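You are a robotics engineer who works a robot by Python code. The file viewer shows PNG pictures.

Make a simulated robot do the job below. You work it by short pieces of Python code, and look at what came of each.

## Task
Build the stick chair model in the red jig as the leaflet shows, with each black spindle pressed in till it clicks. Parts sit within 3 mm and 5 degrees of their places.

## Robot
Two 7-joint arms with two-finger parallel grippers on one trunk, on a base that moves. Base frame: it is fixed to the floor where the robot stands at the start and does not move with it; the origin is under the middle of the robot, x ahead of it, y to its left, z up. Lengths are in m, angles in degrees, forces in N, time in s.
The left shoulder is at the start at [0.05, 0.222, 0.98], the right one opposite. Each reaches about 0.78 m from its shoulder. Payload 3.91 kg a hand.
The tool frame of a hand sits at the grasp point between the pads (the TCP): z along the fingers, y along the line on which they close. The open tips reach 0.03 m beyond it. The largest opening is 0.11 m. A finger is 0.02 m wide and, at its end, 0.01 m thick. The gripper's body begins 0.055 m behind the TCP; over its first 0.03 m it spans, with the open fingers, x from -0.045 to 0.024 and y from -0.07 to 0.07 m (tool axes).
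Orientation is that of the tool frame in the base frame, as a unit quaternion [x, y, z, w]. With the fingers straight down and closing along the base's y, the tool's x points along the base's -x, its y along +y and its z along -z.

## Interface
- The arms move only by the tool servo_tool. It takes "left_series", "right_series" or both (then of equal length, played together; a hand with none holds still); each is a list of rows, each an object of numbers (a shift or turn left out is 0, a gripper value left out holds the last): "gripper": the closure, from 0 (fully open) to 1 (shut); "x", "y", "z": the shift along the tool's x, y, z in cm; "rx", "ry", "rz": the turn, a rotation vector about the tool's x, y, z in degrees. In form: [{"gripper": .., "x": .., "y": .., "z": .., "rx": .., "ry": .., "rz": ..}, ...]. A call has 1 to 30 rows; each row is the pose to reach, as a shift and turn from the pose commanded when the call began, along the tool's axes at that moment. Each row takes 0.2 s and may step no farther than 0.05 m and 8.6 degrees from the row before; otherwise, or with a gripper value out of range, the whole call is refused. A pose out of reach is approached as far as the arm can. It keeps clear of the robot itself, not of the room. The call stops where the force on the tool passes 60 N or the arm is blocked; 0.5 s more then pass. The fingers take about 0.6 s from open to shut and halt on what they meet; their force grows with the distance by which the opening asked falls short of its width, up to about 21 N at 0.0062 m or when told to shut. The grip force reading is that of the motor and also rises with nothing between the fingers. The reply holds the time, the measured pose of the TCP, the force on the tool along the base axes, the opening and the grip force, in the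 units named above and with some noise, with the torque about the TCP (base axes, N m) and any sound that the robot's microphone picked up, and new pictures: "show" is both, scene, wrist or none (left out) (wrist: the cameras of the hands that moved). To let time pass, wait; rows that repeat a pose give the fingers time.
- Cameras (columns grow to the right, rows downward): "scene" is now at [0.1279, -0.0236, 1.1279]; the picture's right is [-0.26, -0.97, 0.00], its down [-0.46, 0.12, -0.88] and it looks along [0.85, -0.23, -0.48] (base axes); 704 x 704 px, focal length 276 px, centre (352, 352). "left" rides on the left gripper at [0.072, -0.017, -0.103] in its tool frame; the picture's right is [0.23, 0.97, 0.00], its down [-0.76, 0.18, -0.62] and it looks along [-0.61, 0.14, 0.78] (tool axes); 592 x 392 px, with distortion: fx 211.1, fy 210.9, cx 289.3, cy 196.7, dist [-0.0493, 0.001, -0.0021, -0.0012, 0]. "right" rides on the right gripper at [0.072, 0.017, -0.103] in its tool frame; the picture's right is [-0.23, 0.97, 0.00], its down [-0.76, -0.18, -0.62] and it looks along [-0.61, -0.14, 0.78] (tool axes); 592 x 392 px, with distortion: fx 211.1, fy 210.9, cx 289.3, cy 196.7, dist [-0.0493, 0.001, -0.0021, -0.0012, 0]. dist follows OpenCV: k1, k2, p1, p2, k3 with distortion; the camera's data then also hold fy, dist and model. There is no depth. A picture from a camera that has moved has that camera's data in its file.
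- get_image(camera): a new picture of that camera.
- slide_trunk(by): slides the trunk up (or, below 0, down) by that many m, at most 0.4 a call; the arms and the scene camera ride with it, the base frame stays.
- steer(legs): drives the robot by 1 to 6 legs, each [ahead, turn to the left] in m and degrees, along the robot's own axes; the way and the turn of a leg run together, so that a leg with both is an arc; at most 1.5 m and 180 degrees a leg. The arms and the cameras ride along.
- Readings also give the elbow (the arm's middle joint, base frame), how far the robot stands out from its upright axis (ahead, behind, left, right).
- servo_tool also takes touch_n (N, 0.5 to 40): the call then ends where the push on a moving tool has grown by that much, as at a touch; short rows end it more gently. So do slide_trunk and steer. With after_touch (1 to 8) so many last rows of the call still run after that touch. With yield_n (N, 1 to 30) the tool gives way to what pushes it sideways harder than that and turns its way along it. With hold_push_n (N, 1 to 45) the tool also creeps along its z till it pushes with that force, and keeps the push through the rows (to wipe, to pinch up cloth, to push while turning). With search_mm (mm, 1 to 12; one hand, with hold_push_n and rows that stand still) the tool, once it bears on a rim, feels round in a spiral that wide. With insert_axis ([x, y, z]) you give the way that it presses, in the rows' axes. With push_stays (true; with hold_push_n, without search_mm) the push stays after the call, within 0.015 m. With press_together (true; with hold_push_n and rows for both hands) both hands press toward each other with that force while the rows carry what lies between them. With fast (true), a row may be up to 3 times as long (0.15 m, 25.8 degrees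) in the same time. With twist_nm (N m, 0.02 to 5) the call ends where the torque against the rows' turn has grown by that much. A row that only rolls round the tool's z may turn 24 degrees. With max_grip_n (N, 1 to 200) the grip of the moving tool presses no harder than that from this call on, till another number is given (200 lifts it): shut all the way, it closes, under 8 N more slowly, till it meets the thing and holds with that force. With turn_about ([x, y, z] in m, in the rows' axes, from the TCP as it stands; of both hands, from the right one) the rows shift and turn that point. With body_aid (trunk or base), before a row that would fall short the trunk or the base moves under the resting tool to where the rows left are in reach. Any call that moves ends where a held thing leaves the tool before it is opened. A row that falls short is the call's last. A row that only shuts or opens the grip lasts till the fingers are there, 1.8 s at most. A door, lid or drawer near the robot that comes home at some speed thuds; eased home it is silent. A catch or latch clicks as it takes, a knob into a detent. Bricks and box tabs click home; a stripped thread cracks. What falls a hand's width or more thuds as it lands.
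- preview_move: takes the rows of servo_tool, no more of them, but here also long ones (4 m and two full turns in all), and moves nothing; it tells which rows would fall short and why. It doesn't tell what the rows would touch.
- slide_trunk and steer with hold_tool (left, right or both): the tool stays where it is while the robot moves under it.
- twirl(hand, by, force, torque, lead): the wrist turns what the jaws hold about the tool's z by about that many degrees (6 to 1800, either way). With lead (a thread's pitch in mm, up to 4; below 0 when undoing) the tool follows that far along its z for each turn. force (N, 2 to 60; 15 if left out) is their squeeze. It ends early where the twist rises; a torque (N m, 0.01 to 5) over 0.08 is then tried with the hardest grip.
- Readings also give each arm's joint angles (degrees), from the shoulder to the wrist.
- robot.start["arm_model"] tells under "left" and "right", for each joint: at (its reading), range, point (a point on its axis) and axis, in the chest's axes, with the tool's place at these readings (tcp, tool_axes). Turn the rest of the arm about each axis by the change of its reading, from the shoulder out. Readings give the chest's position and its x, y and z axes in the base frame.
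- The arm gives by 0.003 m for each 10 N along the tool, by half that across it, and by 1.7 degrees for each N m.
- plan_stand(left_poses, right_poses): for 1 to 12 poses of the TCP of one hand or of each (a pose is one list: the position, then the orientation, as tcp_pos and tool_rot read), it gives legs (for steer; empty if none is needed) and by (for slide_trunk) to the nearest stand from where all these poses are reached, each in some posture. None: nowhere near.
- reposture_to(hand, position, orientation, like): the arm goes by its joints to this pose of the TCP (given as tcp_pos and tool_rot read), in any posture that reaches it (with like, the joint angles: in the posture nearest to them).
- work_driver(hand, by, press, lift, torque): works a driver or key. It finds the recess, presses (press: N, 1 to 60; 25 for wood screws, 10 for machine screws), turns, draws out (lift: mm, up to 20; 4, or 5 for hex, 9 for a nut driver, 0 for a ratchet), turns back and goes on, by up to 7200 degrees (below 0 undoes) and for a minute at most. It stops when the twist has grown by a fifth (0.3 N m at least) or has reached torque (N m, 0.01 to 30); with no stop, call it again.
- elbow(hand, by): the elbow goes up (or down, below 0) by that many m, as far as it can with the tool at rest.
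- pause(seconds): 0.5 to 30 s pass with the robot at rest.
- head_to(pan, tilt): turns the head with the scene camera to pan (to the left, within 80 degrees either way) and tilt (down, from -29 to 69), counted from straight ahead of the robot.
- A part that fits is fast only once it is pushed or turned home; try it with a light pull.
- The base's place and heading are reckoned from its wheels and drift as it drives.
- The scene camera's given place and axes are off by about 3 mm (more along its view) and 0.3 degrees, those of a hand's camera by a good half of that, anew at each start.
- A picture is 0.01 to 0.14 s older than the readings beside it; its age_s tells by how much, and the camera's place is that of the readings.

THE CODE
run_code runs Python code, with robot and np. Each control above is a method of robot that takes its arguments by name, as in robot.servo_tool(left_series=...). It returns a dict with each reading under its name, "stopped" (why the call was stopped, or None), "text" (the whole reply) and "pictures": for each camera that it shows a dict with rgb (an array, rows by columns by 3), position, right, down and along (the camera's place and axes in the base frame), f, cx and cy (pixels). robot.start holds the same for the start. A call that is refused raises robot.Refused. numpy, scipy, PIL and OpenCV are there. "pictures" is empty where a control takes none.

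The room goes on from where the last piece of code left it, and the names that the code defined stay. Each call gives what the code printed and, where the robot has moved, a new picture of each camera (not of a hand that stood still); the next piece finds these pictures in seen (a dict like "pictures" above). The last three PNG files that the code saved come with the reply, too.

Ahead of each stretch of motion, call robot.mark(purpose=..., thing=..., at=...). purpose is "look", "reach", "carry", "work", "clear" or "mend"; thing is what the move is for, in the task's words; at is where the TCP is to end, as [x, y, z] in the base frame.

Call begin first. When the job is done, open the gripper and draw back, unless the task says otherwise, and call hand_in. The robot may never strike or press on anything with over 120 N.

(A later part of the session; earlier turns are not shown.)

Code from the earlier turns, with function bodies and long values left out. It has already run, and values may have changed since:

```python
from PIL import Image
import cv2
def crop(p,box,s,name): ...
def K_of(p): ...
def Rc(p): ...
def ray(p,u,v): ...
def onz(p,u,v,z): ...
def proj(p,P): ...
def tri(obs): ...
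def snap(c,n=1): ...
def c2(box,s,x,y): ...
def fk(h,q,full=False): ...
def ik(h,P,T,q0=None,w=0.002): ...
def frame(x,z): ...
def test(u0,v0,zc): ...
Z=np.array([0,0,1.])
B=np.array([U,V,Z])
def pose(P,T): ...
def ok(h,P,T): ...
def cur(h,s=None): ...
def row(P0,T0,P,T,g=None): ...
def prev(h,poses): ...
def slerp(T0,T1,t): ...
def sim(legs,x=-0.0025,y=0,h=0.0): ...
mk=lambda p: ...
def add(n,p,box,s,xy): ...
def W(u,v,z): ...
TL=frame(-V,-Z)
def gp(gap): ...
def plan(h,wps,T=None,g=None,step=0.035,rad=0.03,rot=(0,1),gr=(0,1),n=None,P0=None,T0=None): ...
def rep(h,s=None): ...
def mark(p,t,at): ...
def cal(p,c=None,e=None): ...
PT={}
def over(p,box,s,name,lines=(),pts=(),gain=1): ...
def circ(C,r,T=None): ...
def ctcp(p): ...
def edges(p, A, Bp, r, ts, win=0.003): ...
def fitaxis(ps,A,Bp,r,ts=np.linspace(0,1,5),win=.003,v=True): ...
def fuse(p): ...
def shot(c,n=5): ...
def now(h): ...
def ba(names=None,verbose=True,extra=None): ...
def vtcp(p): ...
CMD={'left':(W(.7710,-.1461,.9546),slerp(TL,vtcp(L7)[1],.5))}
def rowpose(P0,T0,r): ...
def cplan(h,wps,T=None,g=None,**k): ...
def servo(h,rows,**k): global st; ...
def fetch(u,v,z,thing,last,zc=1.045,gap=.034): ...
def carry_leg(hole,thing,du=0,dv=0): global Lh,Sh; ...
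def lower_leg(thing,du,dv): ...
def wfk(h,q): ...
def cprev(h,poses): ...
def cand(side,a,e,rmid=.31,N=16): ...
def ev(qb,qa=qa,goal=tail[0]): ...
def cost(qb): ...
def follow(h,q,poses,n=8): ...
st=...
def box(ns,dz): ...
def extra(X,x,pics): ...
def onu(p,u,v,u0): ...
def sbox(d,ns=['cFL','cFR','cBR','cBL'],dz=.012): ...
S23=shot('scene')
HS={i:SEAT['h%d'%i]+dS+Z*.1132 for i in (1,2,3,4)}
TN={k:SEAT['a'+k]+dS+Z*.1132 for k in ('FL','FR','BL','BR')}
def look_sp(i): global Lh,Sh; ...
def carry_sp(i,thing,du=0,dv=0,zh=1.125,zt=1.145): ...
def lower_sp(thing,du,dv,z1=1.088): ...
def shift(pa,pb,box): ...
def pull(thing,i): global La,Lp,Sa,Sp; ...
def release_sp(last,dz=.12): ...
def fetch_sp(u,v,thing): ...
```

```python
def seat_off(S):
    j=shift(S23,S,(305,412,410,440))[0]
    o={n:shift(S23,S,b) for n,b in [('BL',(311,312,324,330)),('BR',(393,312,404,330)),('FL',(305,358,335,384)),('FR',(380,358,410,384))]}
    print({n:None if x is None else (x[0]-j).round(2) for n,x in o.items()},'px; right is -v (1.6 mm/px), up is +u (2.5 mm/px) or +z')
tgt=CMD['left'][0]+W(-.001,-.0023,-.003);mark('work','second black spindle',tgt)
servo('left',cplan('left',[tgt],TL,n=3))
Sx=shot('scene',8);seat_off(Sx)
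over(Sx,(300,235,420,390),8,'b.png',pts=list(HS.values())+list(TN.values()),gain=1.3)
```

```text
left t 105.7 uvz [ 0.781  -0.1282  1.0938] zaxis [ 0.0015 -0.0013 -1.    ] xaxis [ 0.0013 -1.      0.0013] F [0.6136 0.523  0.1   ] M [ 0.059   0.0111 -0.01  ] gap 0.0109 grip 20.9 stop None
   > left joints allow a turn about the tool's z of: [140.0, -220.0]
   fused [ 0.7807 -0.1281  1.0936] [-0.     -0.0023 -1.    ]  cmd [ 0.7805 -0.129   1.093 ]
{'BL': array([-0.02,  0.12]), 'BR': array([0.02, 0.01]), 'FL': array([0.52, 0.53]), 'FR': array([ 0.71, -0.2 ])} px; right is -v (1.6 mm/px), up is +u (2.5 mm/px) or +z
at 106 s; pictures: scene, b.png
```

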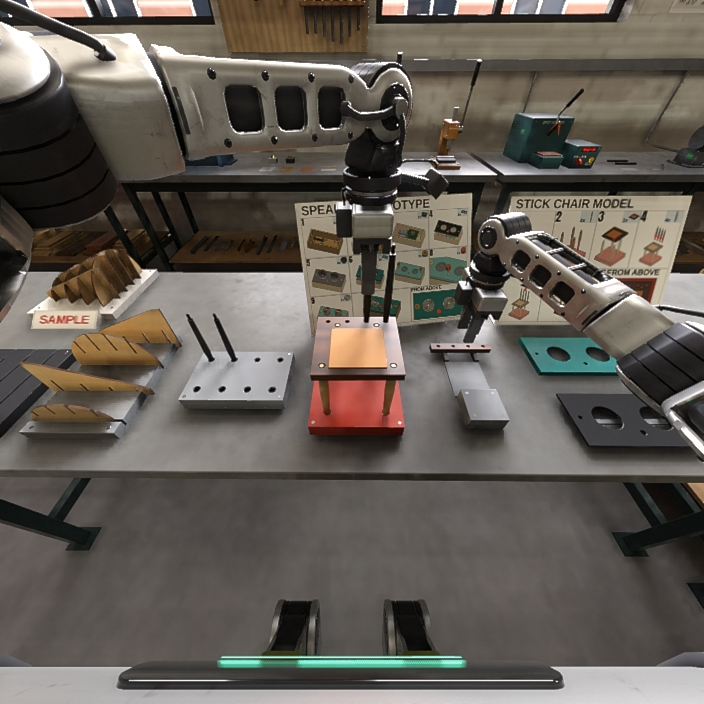

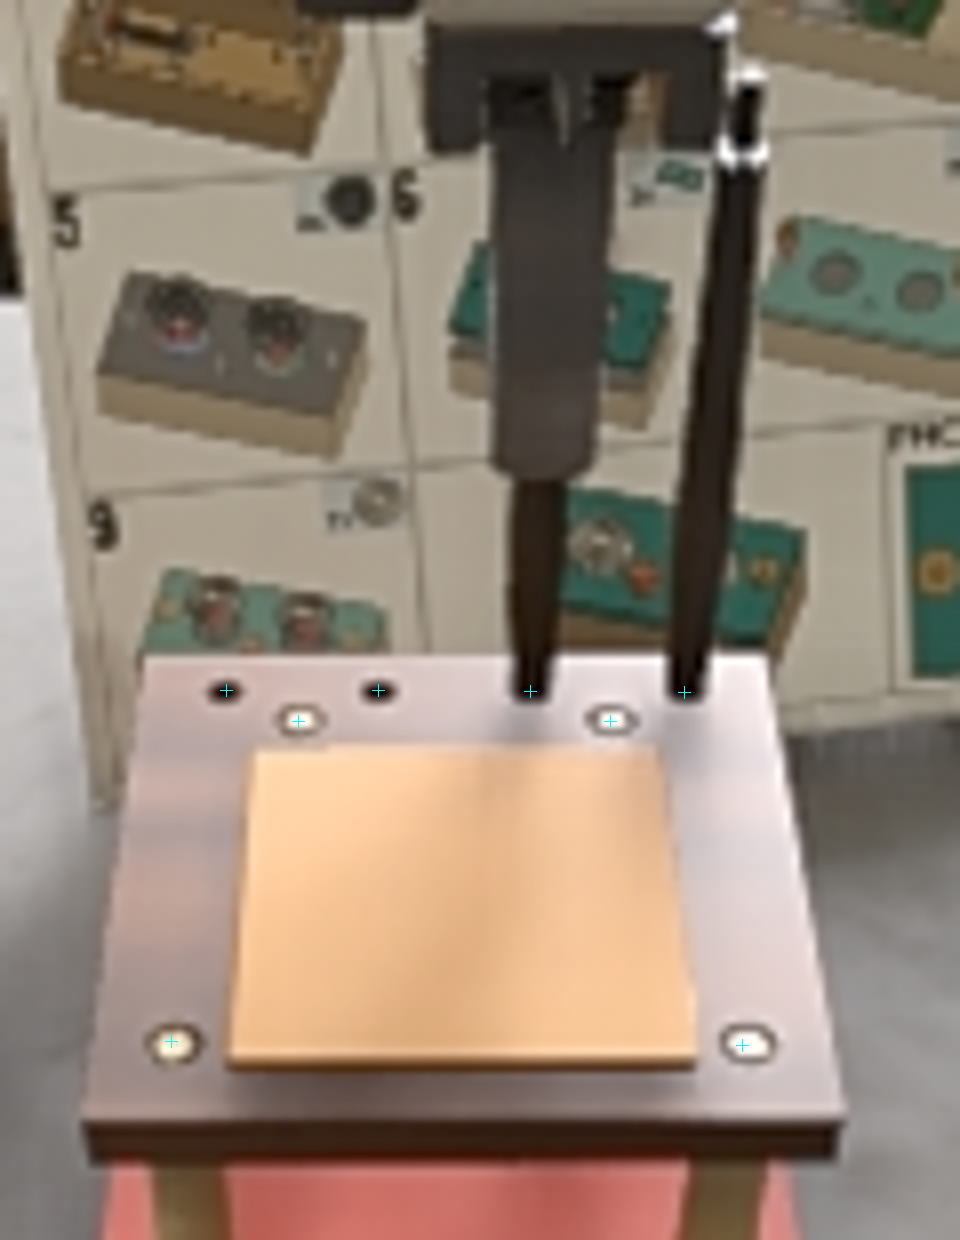

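```python
mark('clear','second black spindle',CMD['left'][0]);servo('left',[{'gripper':gp(.03)}])
if fetch_sp(.8085,.1538,'third black spindle'): carry_sp(2,'third black spindle',du=-.0008,zh=1.115,zt=1.135)
seat_off(Sh)
```

```text
left t 106.3 uvz [ 0.7808 -0.1285  1.0938] zaxis [ 0.0015 -0.0013 -1.    ] xaxis [ 0.0013 -1.      0.0013] F [0.9826 0.1857 0.4   ] M [-0.0117  0.008   0.01  ] gap 0.0299 grip 0.1 stop None
   > left_mean force: [0.01, -0.18, 0.76]
   > right_mean force: [0.22, -0.33, -0.15]
   > left joints allow a turn about the tool's z of: [140.0, -220.0]
   fused [ 0.7806 -0.1284  1.0936] [-0.     -0.0021 -1.    ]  cmd [ 0.7805 -0.129   1.093 ]
left t 111.2 uvz [0.8065 0.1521 0.9502] zaxis [ 0.0015 -0.0013 -1.    ] xaxis [ 0.0013 -1.      0.0013] F [-0.0317  0.7064  0.1   ] M [0.0098 0.0019 0.03  ] gap 0.0111 grip 21.1 stop None
   > left joints allow a turn about the tool's z of: [110.0, -230.0]
   fused [0.8072 0.1528 0.9501] [-0.0001 -0.0022 -1.    ]  cmd [0.8085 0.1538 0.951 ]
left t 115.0 uvz [ 0.7825 -0.0924  1.1148] zaxis [ 0.0015 -0.0013 -1.    ] xaxis [ 0.0026 -1.      0.0013] F [-1.0623 -0.3025 -0.2   ] M [-0.0061 -0.0215 -0.01  ] gap 0.0111 grip 21.3 stop None
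   > left joints allow a turn about the tool's z of: [140.0, -220.0]
   fused [ 0.7819 -0.0922  1.1156] [-0.0004 -0.0015 -1.    ]  cmd [ 0.7816 -0.0942  1.115 ]
scene n [-0.03  1.    0.  ] off [2.5  2.2  2.3  2.35 2.35] w [11.  11.4 11.4 11.3 11.3]
{'BL': array([-0.05,  0.08]), 'BR': array([-0.15,  0.04]), 'FL': array([0.34, 0.28]), 'FR': array([ 0.44, -0.3 ])} px; right is -v (1.6 mm/px), up is +u (2.5 mm/px) or +z
at 115 s; pictures: scene, left, c.png, a.png, b.png
```

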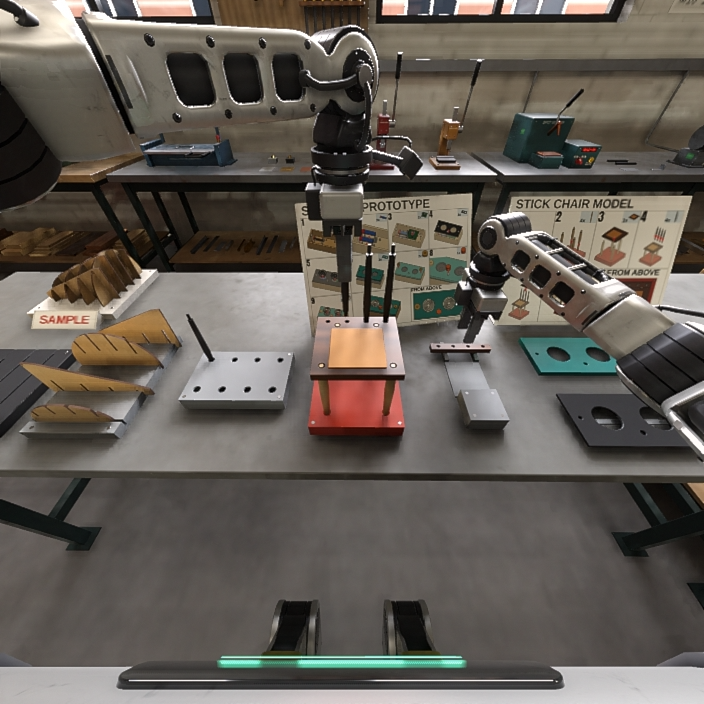

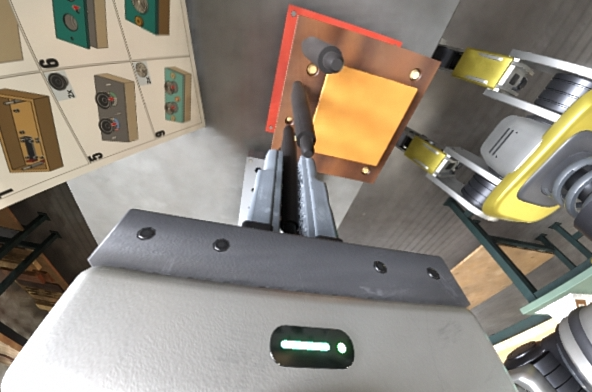

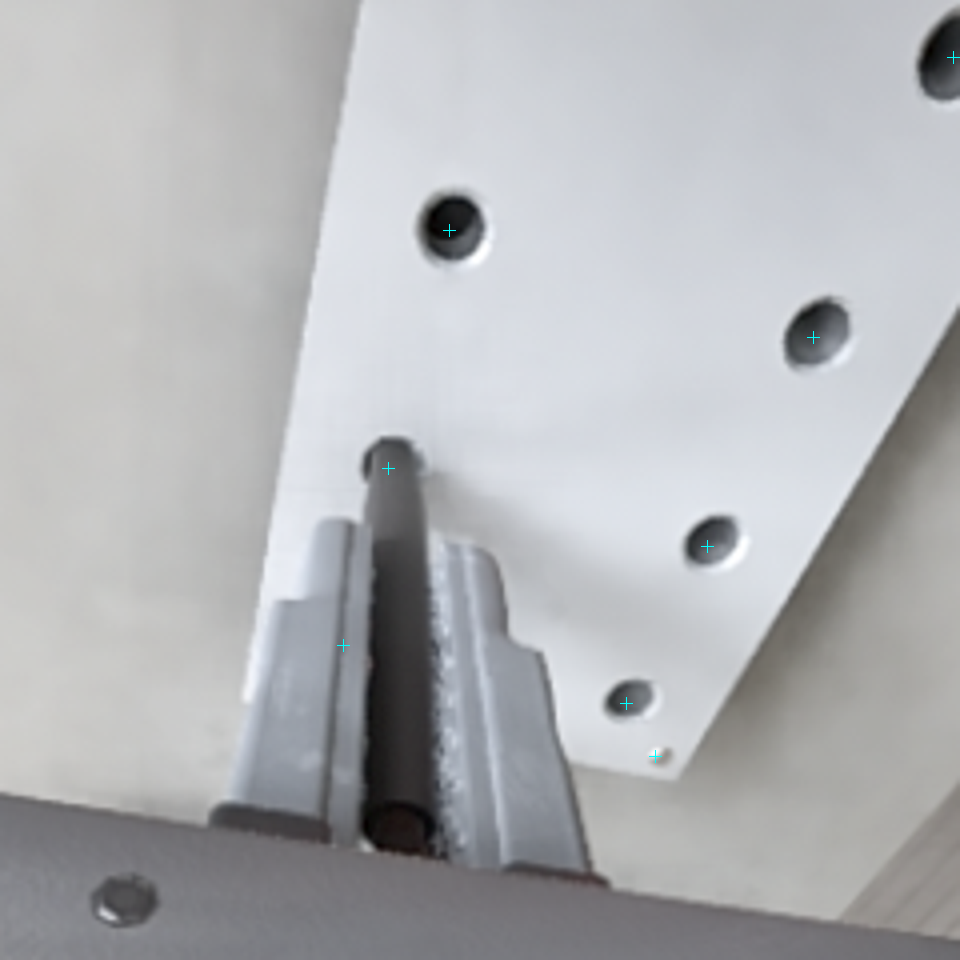

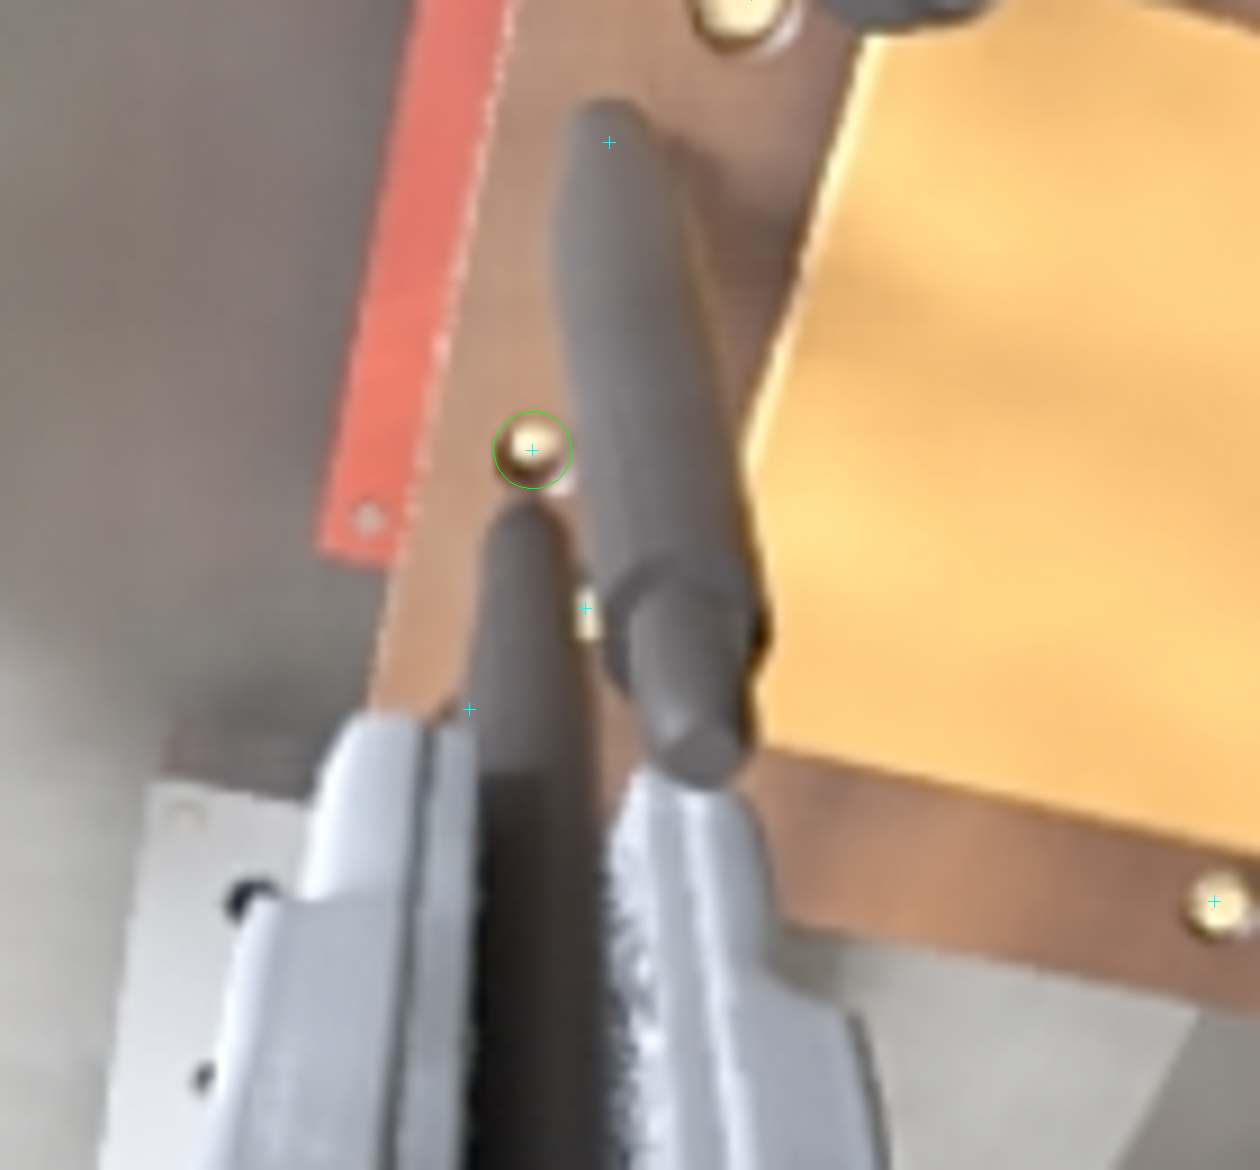

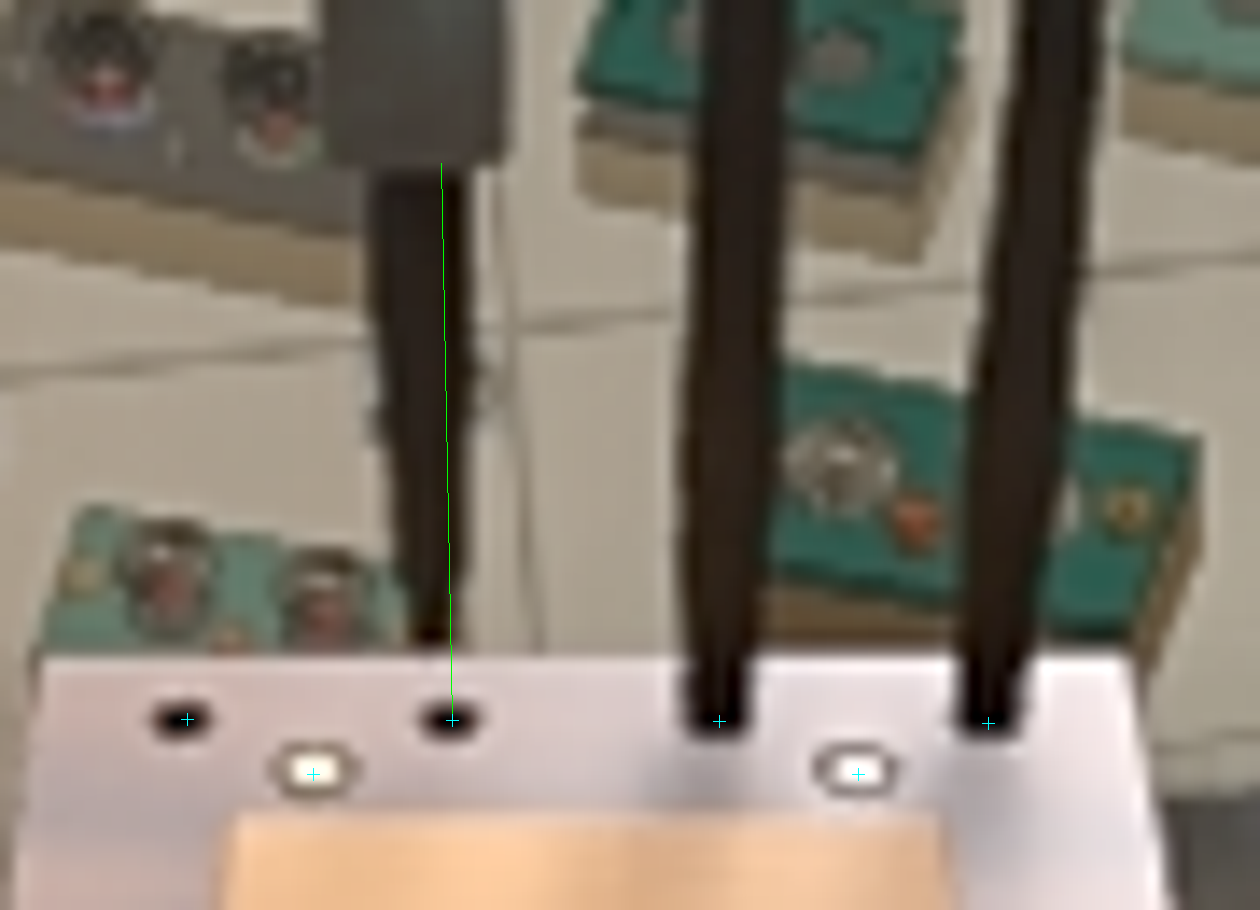

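```python
L26=Lh
lower_sp('third black spindle',-.0003,-.0011)
look_sp(2);seat_off(Sh)
if 'snap' in st['text']: pull('third black spindle',2);seat_off(Sp)
```

```text
left t 117.3 uvz [ 0.7816 -0.0946  1.0937] zaxis [ 0.0018 -0.0041 -1.    ] xaxis [ 0.0026 -1.      0.0041] F [1.0066 0.5973 1.1   ] M [ 0.0141  0.0332 -0.01  ] gap 0.0111 grip 20.8 stop stopped in row 8 (left hand): the force on the tool changed by as much as was asked; the commanded pose now lies on the row's line, as far along as the tool got
   > left joints allow a turn about the tool's z of: [140.0, -220.0]
   > heard: snap
   > stopped in row 8 (left hand): the force on the tool changed by as much as was asked; the commanded pose now lies on the row's line, as far along as the tool got
   fused [ 0.7813 -0.0945  1.0932] [ 0.0001 -0.0035 -1.    ]  cmd [ 0.7813 -0.0953  1.0931]
scene n [-0.03  1.    0.  ] off [-0.15 -0.05  0.05  0.05  0.05] w [12.5 12.3 15.9 15.9 15.9]
{'BL': array([0.08, 0.18]), 'BR': array([0., 0.]), 'FL': array([ 0.33, -0.01]), 'FR': array([ 0.27, -0.23])} px; right is -v (1.6 mm/px), up is +u (2.5 mm/px) or +z
left t 118.1 uvz [ 0.7807 -0.0947  1.0941] zaxis [ 0.0044 -0.001  -1.    ] xaxis [ 0.0026 -1.      0.001 ] F [ 0.8178 -0.5579 -2.9   ] M [ 0.0265 -0.0866  0.02  ] gap 0.0111 grip 20.6 stop None
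   > left joints allow a turn about the tool's z of: [140.0, -220.0]
   fused [ 0.7814 -0.0946  1.0935] [ 0.0024 -0.001  -1.    ]  cmd [ 0.7813 -0.0953  1.0956]
scene: hand (array([-0.06, -0.3 ]), 0.994) seat back R (array([-0.02, -0.62]), 0.99) seat back L (array([-0.09, -0.78]), 0.978) jig (array([0.02, 0.01]), 0.998)
{'BL': array([-0.04, -0.64]), 'BR': array([ 0.01, -0.53]), 'FL': array([ 0.34, -0.39]), 'FR': array([ 0.19, -0.62])} px; right is -v (1.6 mm/px), up is +u (2.5 mm/px) or +z
at 118 s; pictures: scene, left, a.png, b.png, t.png
```

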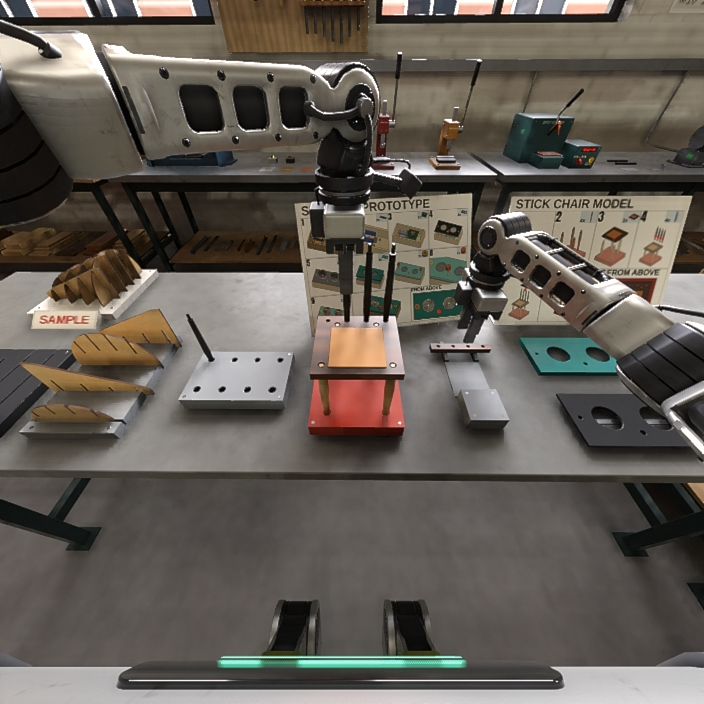

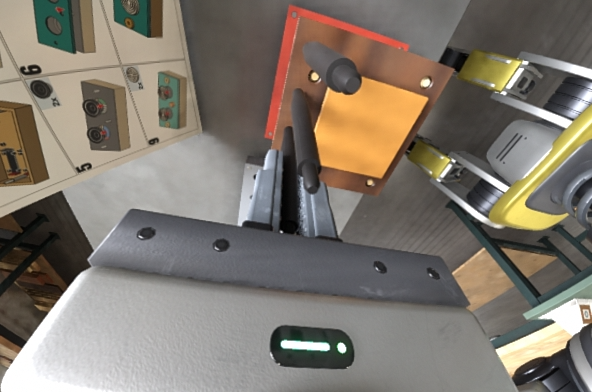

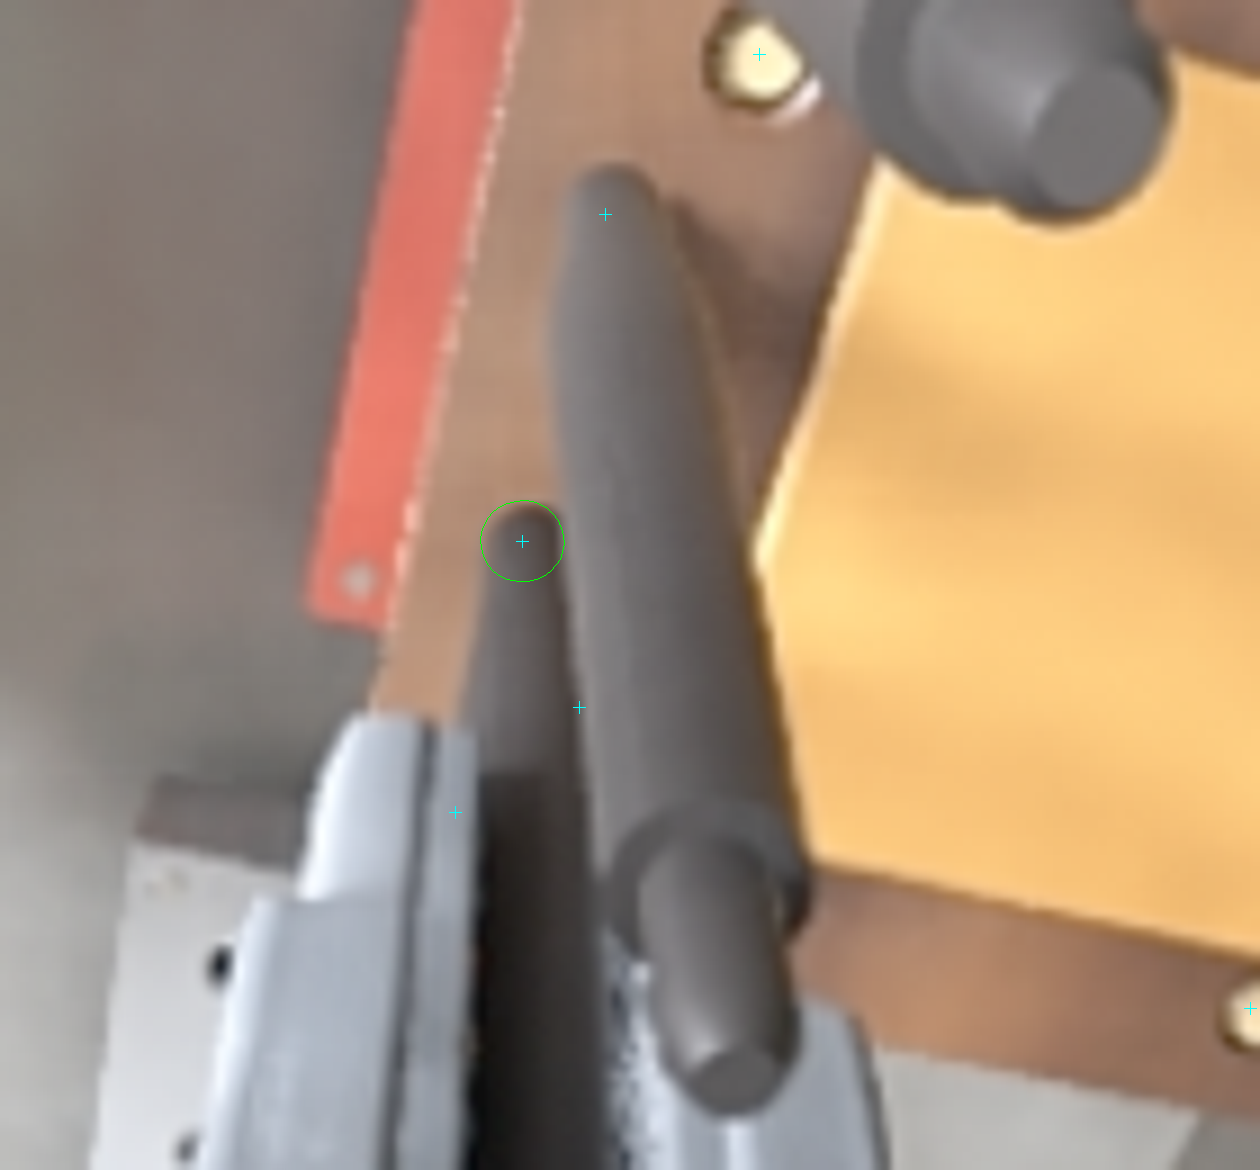

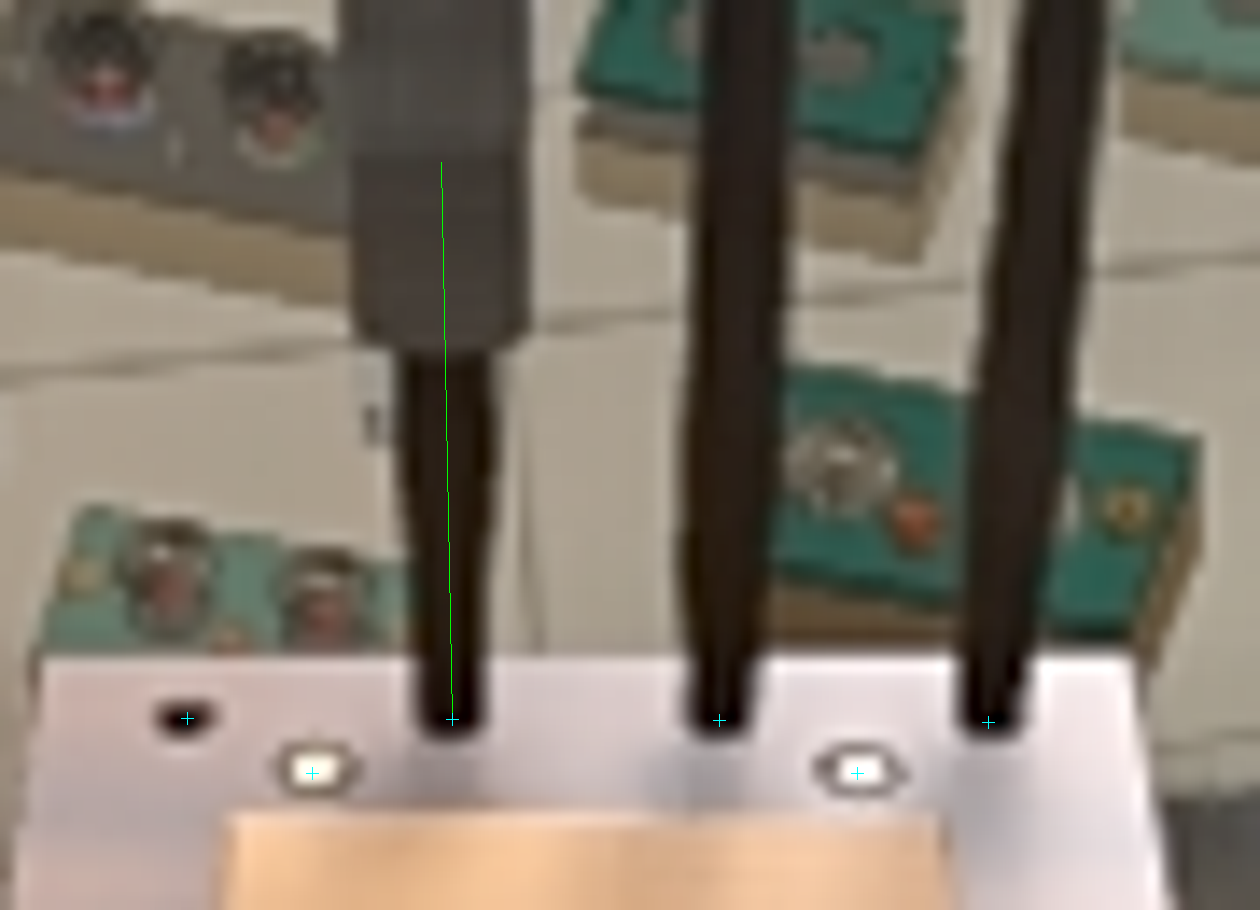

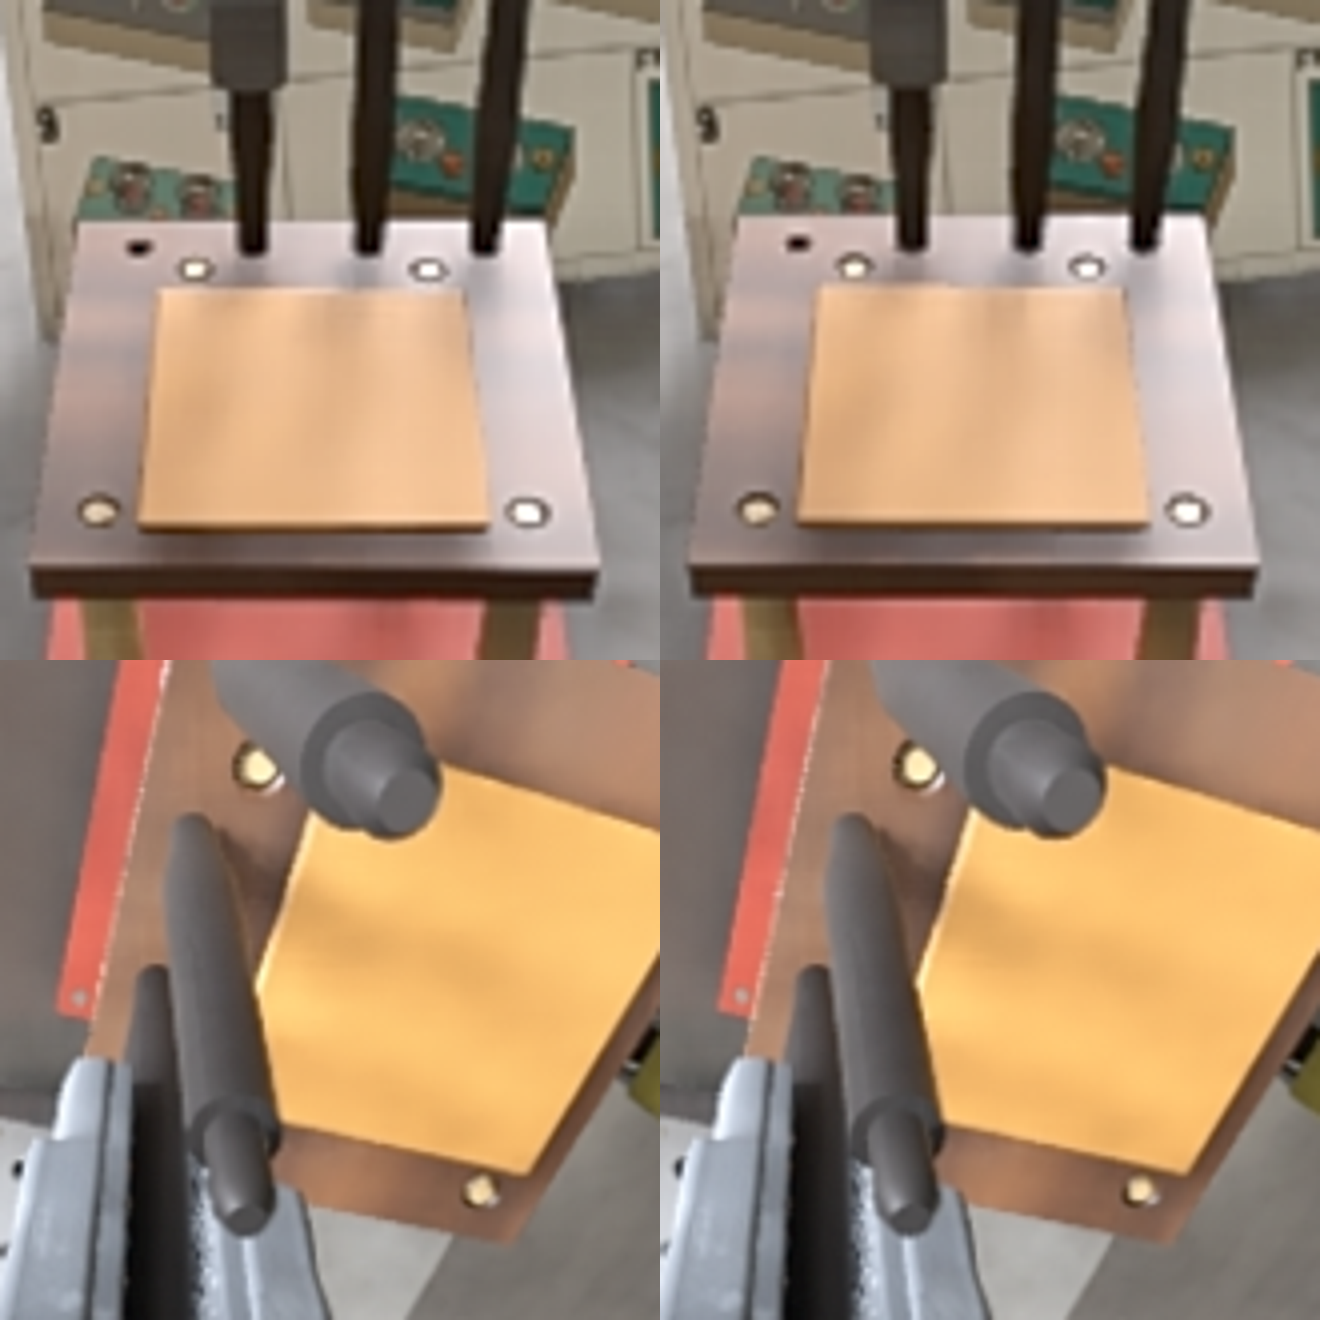

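```python
release_sp('third black spindle',dz=.22)
if fetch_sp(.8090,.2037,'fourth black spindle'): carry_sp(1,'fourth black spindle',du=-.0009,dv=-.0004,zh=1.113,zt=1.135)
seat_off(Sh)
```

```text
left t 118.8 uvz [ 0.7814 -0.0941  1.0938] zaxis [ 0.0044 -0.001  -1.    ] xaxis [ 0.0026 -1.      0.001 ] F [0.5896 0.1114 0.7   ] M [-0.0117  0.008  -0.01  ] gap 0.0298 grip 0.1 stop None
   > left joints allow a turn about the tool's z of: [140.0, -220.0]
   fused [ 0.781  -0.0943  1.0932] [ 0.0032 -0.0013 -1.    ]  cmd [ 0.7813 -0.0953  1.0934]
left t 123.7 uvz [0.8097 0.203  0.9482] zaxis [ 0.0028  0.0003 -1.    ] xaxis [ 0.0026 -1.     -0.0003] F [ 0.8472  0.3636 -0.7   ] M [ 0.0313 -0.0043 -0.03  ] gap 0.0108 grip 21.2 stop None
   > left joints allow a turn about the tool's z of: [110.0, -240.0]
   fused [0.809  0.2033 0.9493] [ 0.0013 -0.0004 -1.    ]  cmd [0.809  0.2037 0.951 ]
left t 127.5 uvz [ 0.7828 -0.0607  1.1094] zaxis [ 0.0028  0.0003 -1.    ] xaxis [ 0.0026 -1.     -0.0003] F [-0.0054 -0.5099 -0.4   ] M [ 0.0313 -0.0043 -0.02  ] gap 0.0108 grip 21.1 stop None
   > left joints allow a turn about the tool's z of: [140.0, -220.0]
   fused [ 0.7826 -0.0606  1.1097] [ 0.0015 -0.0005 -1.    ]  cmd [ 0.7818 -0.0609  1.113 ]
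scene n [-0.11  0.99  0.  ] off [-0.05 -0.25 -0.15 -0.4  -0.15] w [10.7 11.3 12.3 12.2 12.1]
{'BL': array([-0.03, -0.16]), 'BR': array([ 0.06, -0.24]), 'FL': array([ 0.24, -0.1 ]), 'FR': array([ 0.32, -0.36])} px; right is -v (1.6 mm/px), up is +u (2.5 mm/px) or +z
at 128 s; pictures: scene, left, c.png, a.png, b.png
```

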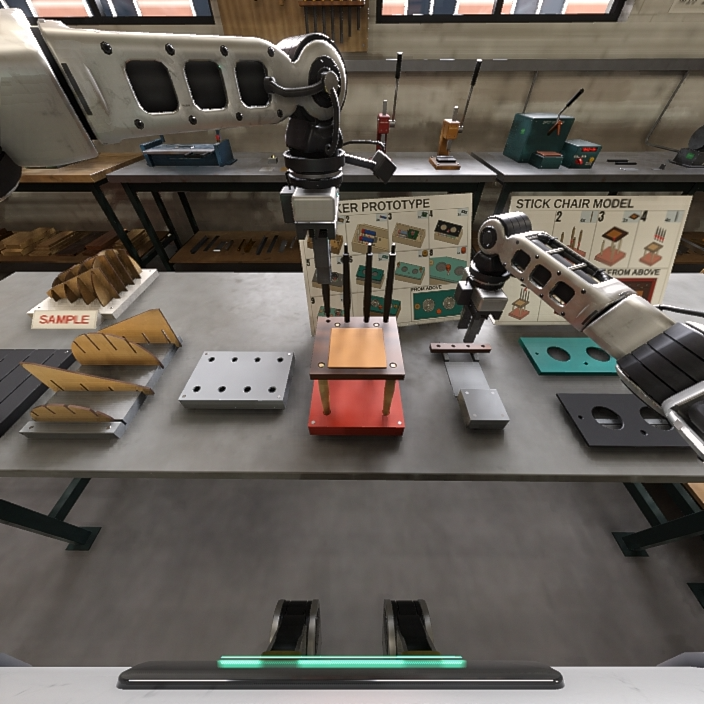

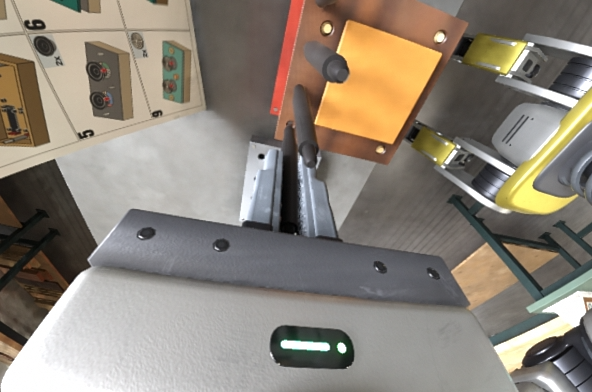

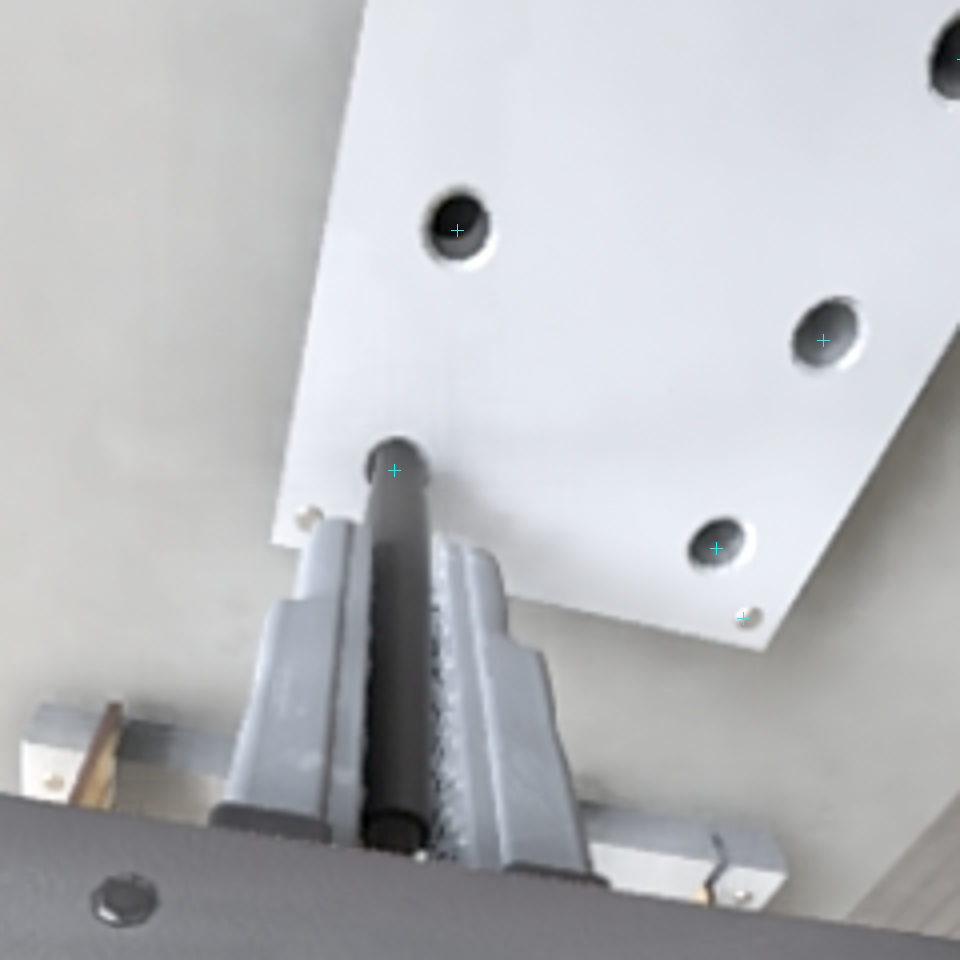

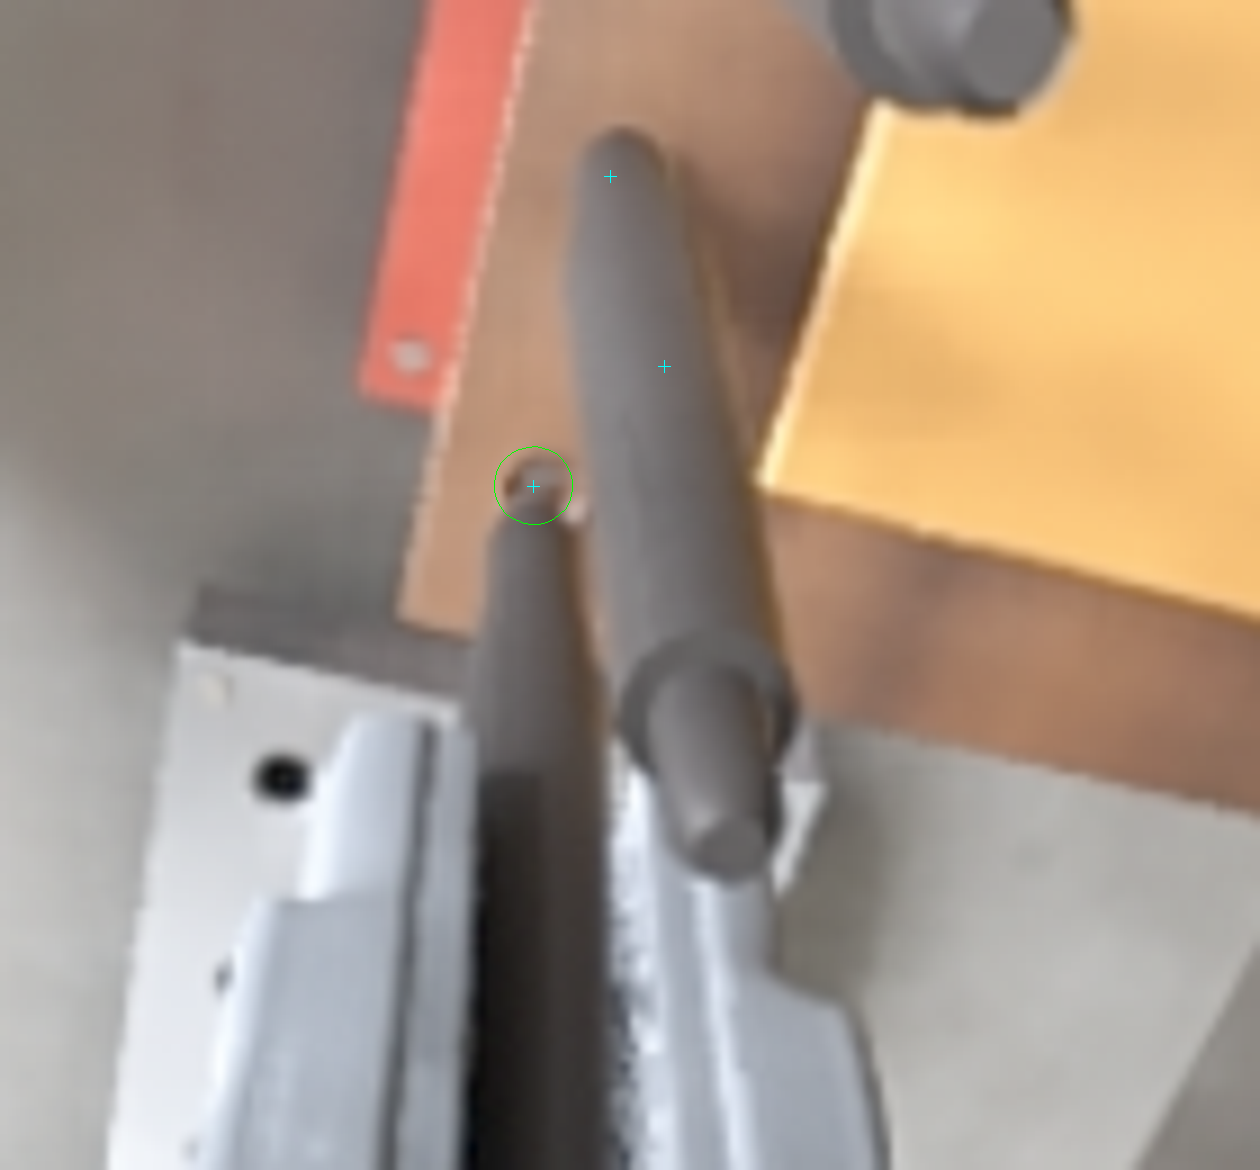

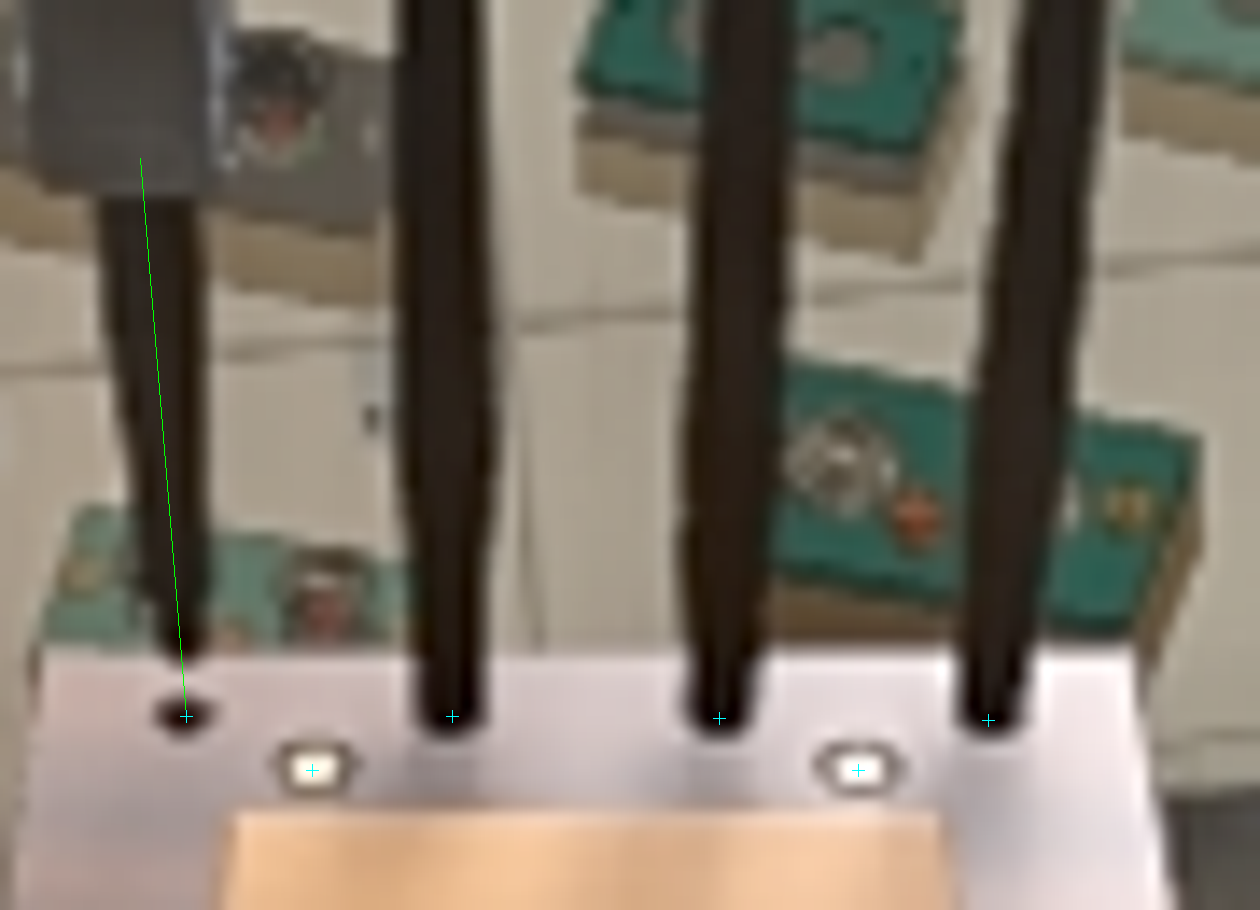

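```python
L27=Lh
lower_sp('fourth black spindle',-.0005,.0002)
look_sp(1);seat_off(Sh)
if 'snap' in st['text']: pull('fourth black spindle',1);seat_off(Sp)
```

```text
left t 129.6 uvz [ 0.7811 -0.0607  1.0908] zaxis [ 0.0044 -0.001  -1.    ] xaxis [ 0.0026 -1.      0.001 ] F [0.2391 0.3505 1.5   ] M [ 0.0374  0.0173 -0.01  ] gap 0.0108 grip 20.8 stop stopped in row 7 (left hand): the force on the tool changed by as much as was asked; the commanded pose now lies on the row's line, as far along as the tool got
   > left joints allow a turn about the tool's z of: [140.0, -220.0]
   > heard: snap
   > stopped in row 7 (left hand): the force on the tool changed by as much as was asked; the commanded pose now lies on the row's line, as far along as the tool got
   fused [ 0.7809 -0.0601  1.0907] [ 0.003  -0.0006 -1.    ]  cmd [ 0.7813 -0.0607  1.0906]
scene n [-0.11  0.99  0.  ] off [-0.15 -0.25  0.05  0.05 -2.65] w [11.9 12.5 15.9 15.9  9.5]
{'BL': array([0.06, 0.06]), 'BR': array([0.23, 0.01]), 'FL': array([0.42, 0.16]), 'FR': array([0.39, 0.06])} px; right is -v (1.6 mm/px), up is +u (2.5 mm/px) or +z
left t 130.3 uvz [ 0.7825 -0.0607  1.0925] zaxis [ 0.0041  0.0018 -1.    ] xaxis [-0.0002 -1.     -0.0018] F [-0.3002 -0.5656 -1.9   ] M [ 0.0836 -0.0656 -0.03  ] gap 0.0108 grip 21.2 stop None
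   > left joints allow a turn about the tool's z of: [140.0, -220.0]
   fused [ 0.7816 -0.0604  1.0926] [ 0.0034  0.0014 -1.    ]  cmd [ 0.7813 -0.0607  1.0931]
scene: hand (array([-0.05, -0.32]), 0.987) seat back R (array([-0.1, -0.5]), 0.986) seat back L (array([-0.2 , -0.88]), 0.965) jig (array([-0.01,  0.07]), 0.998)
{'BL': array([-0.14, -0.91]), 'BR': array([ 0.13, -0.41]), 'FL': array([ 0.16, -0.7 ]), 'FR': array([ 0.08, -0.49])} px; right is -v (1.6 mm/px), up is +u (2.5 mm/px) or +z
at 130 s; pictures: scene, left, a.png, b.png, t.png
```

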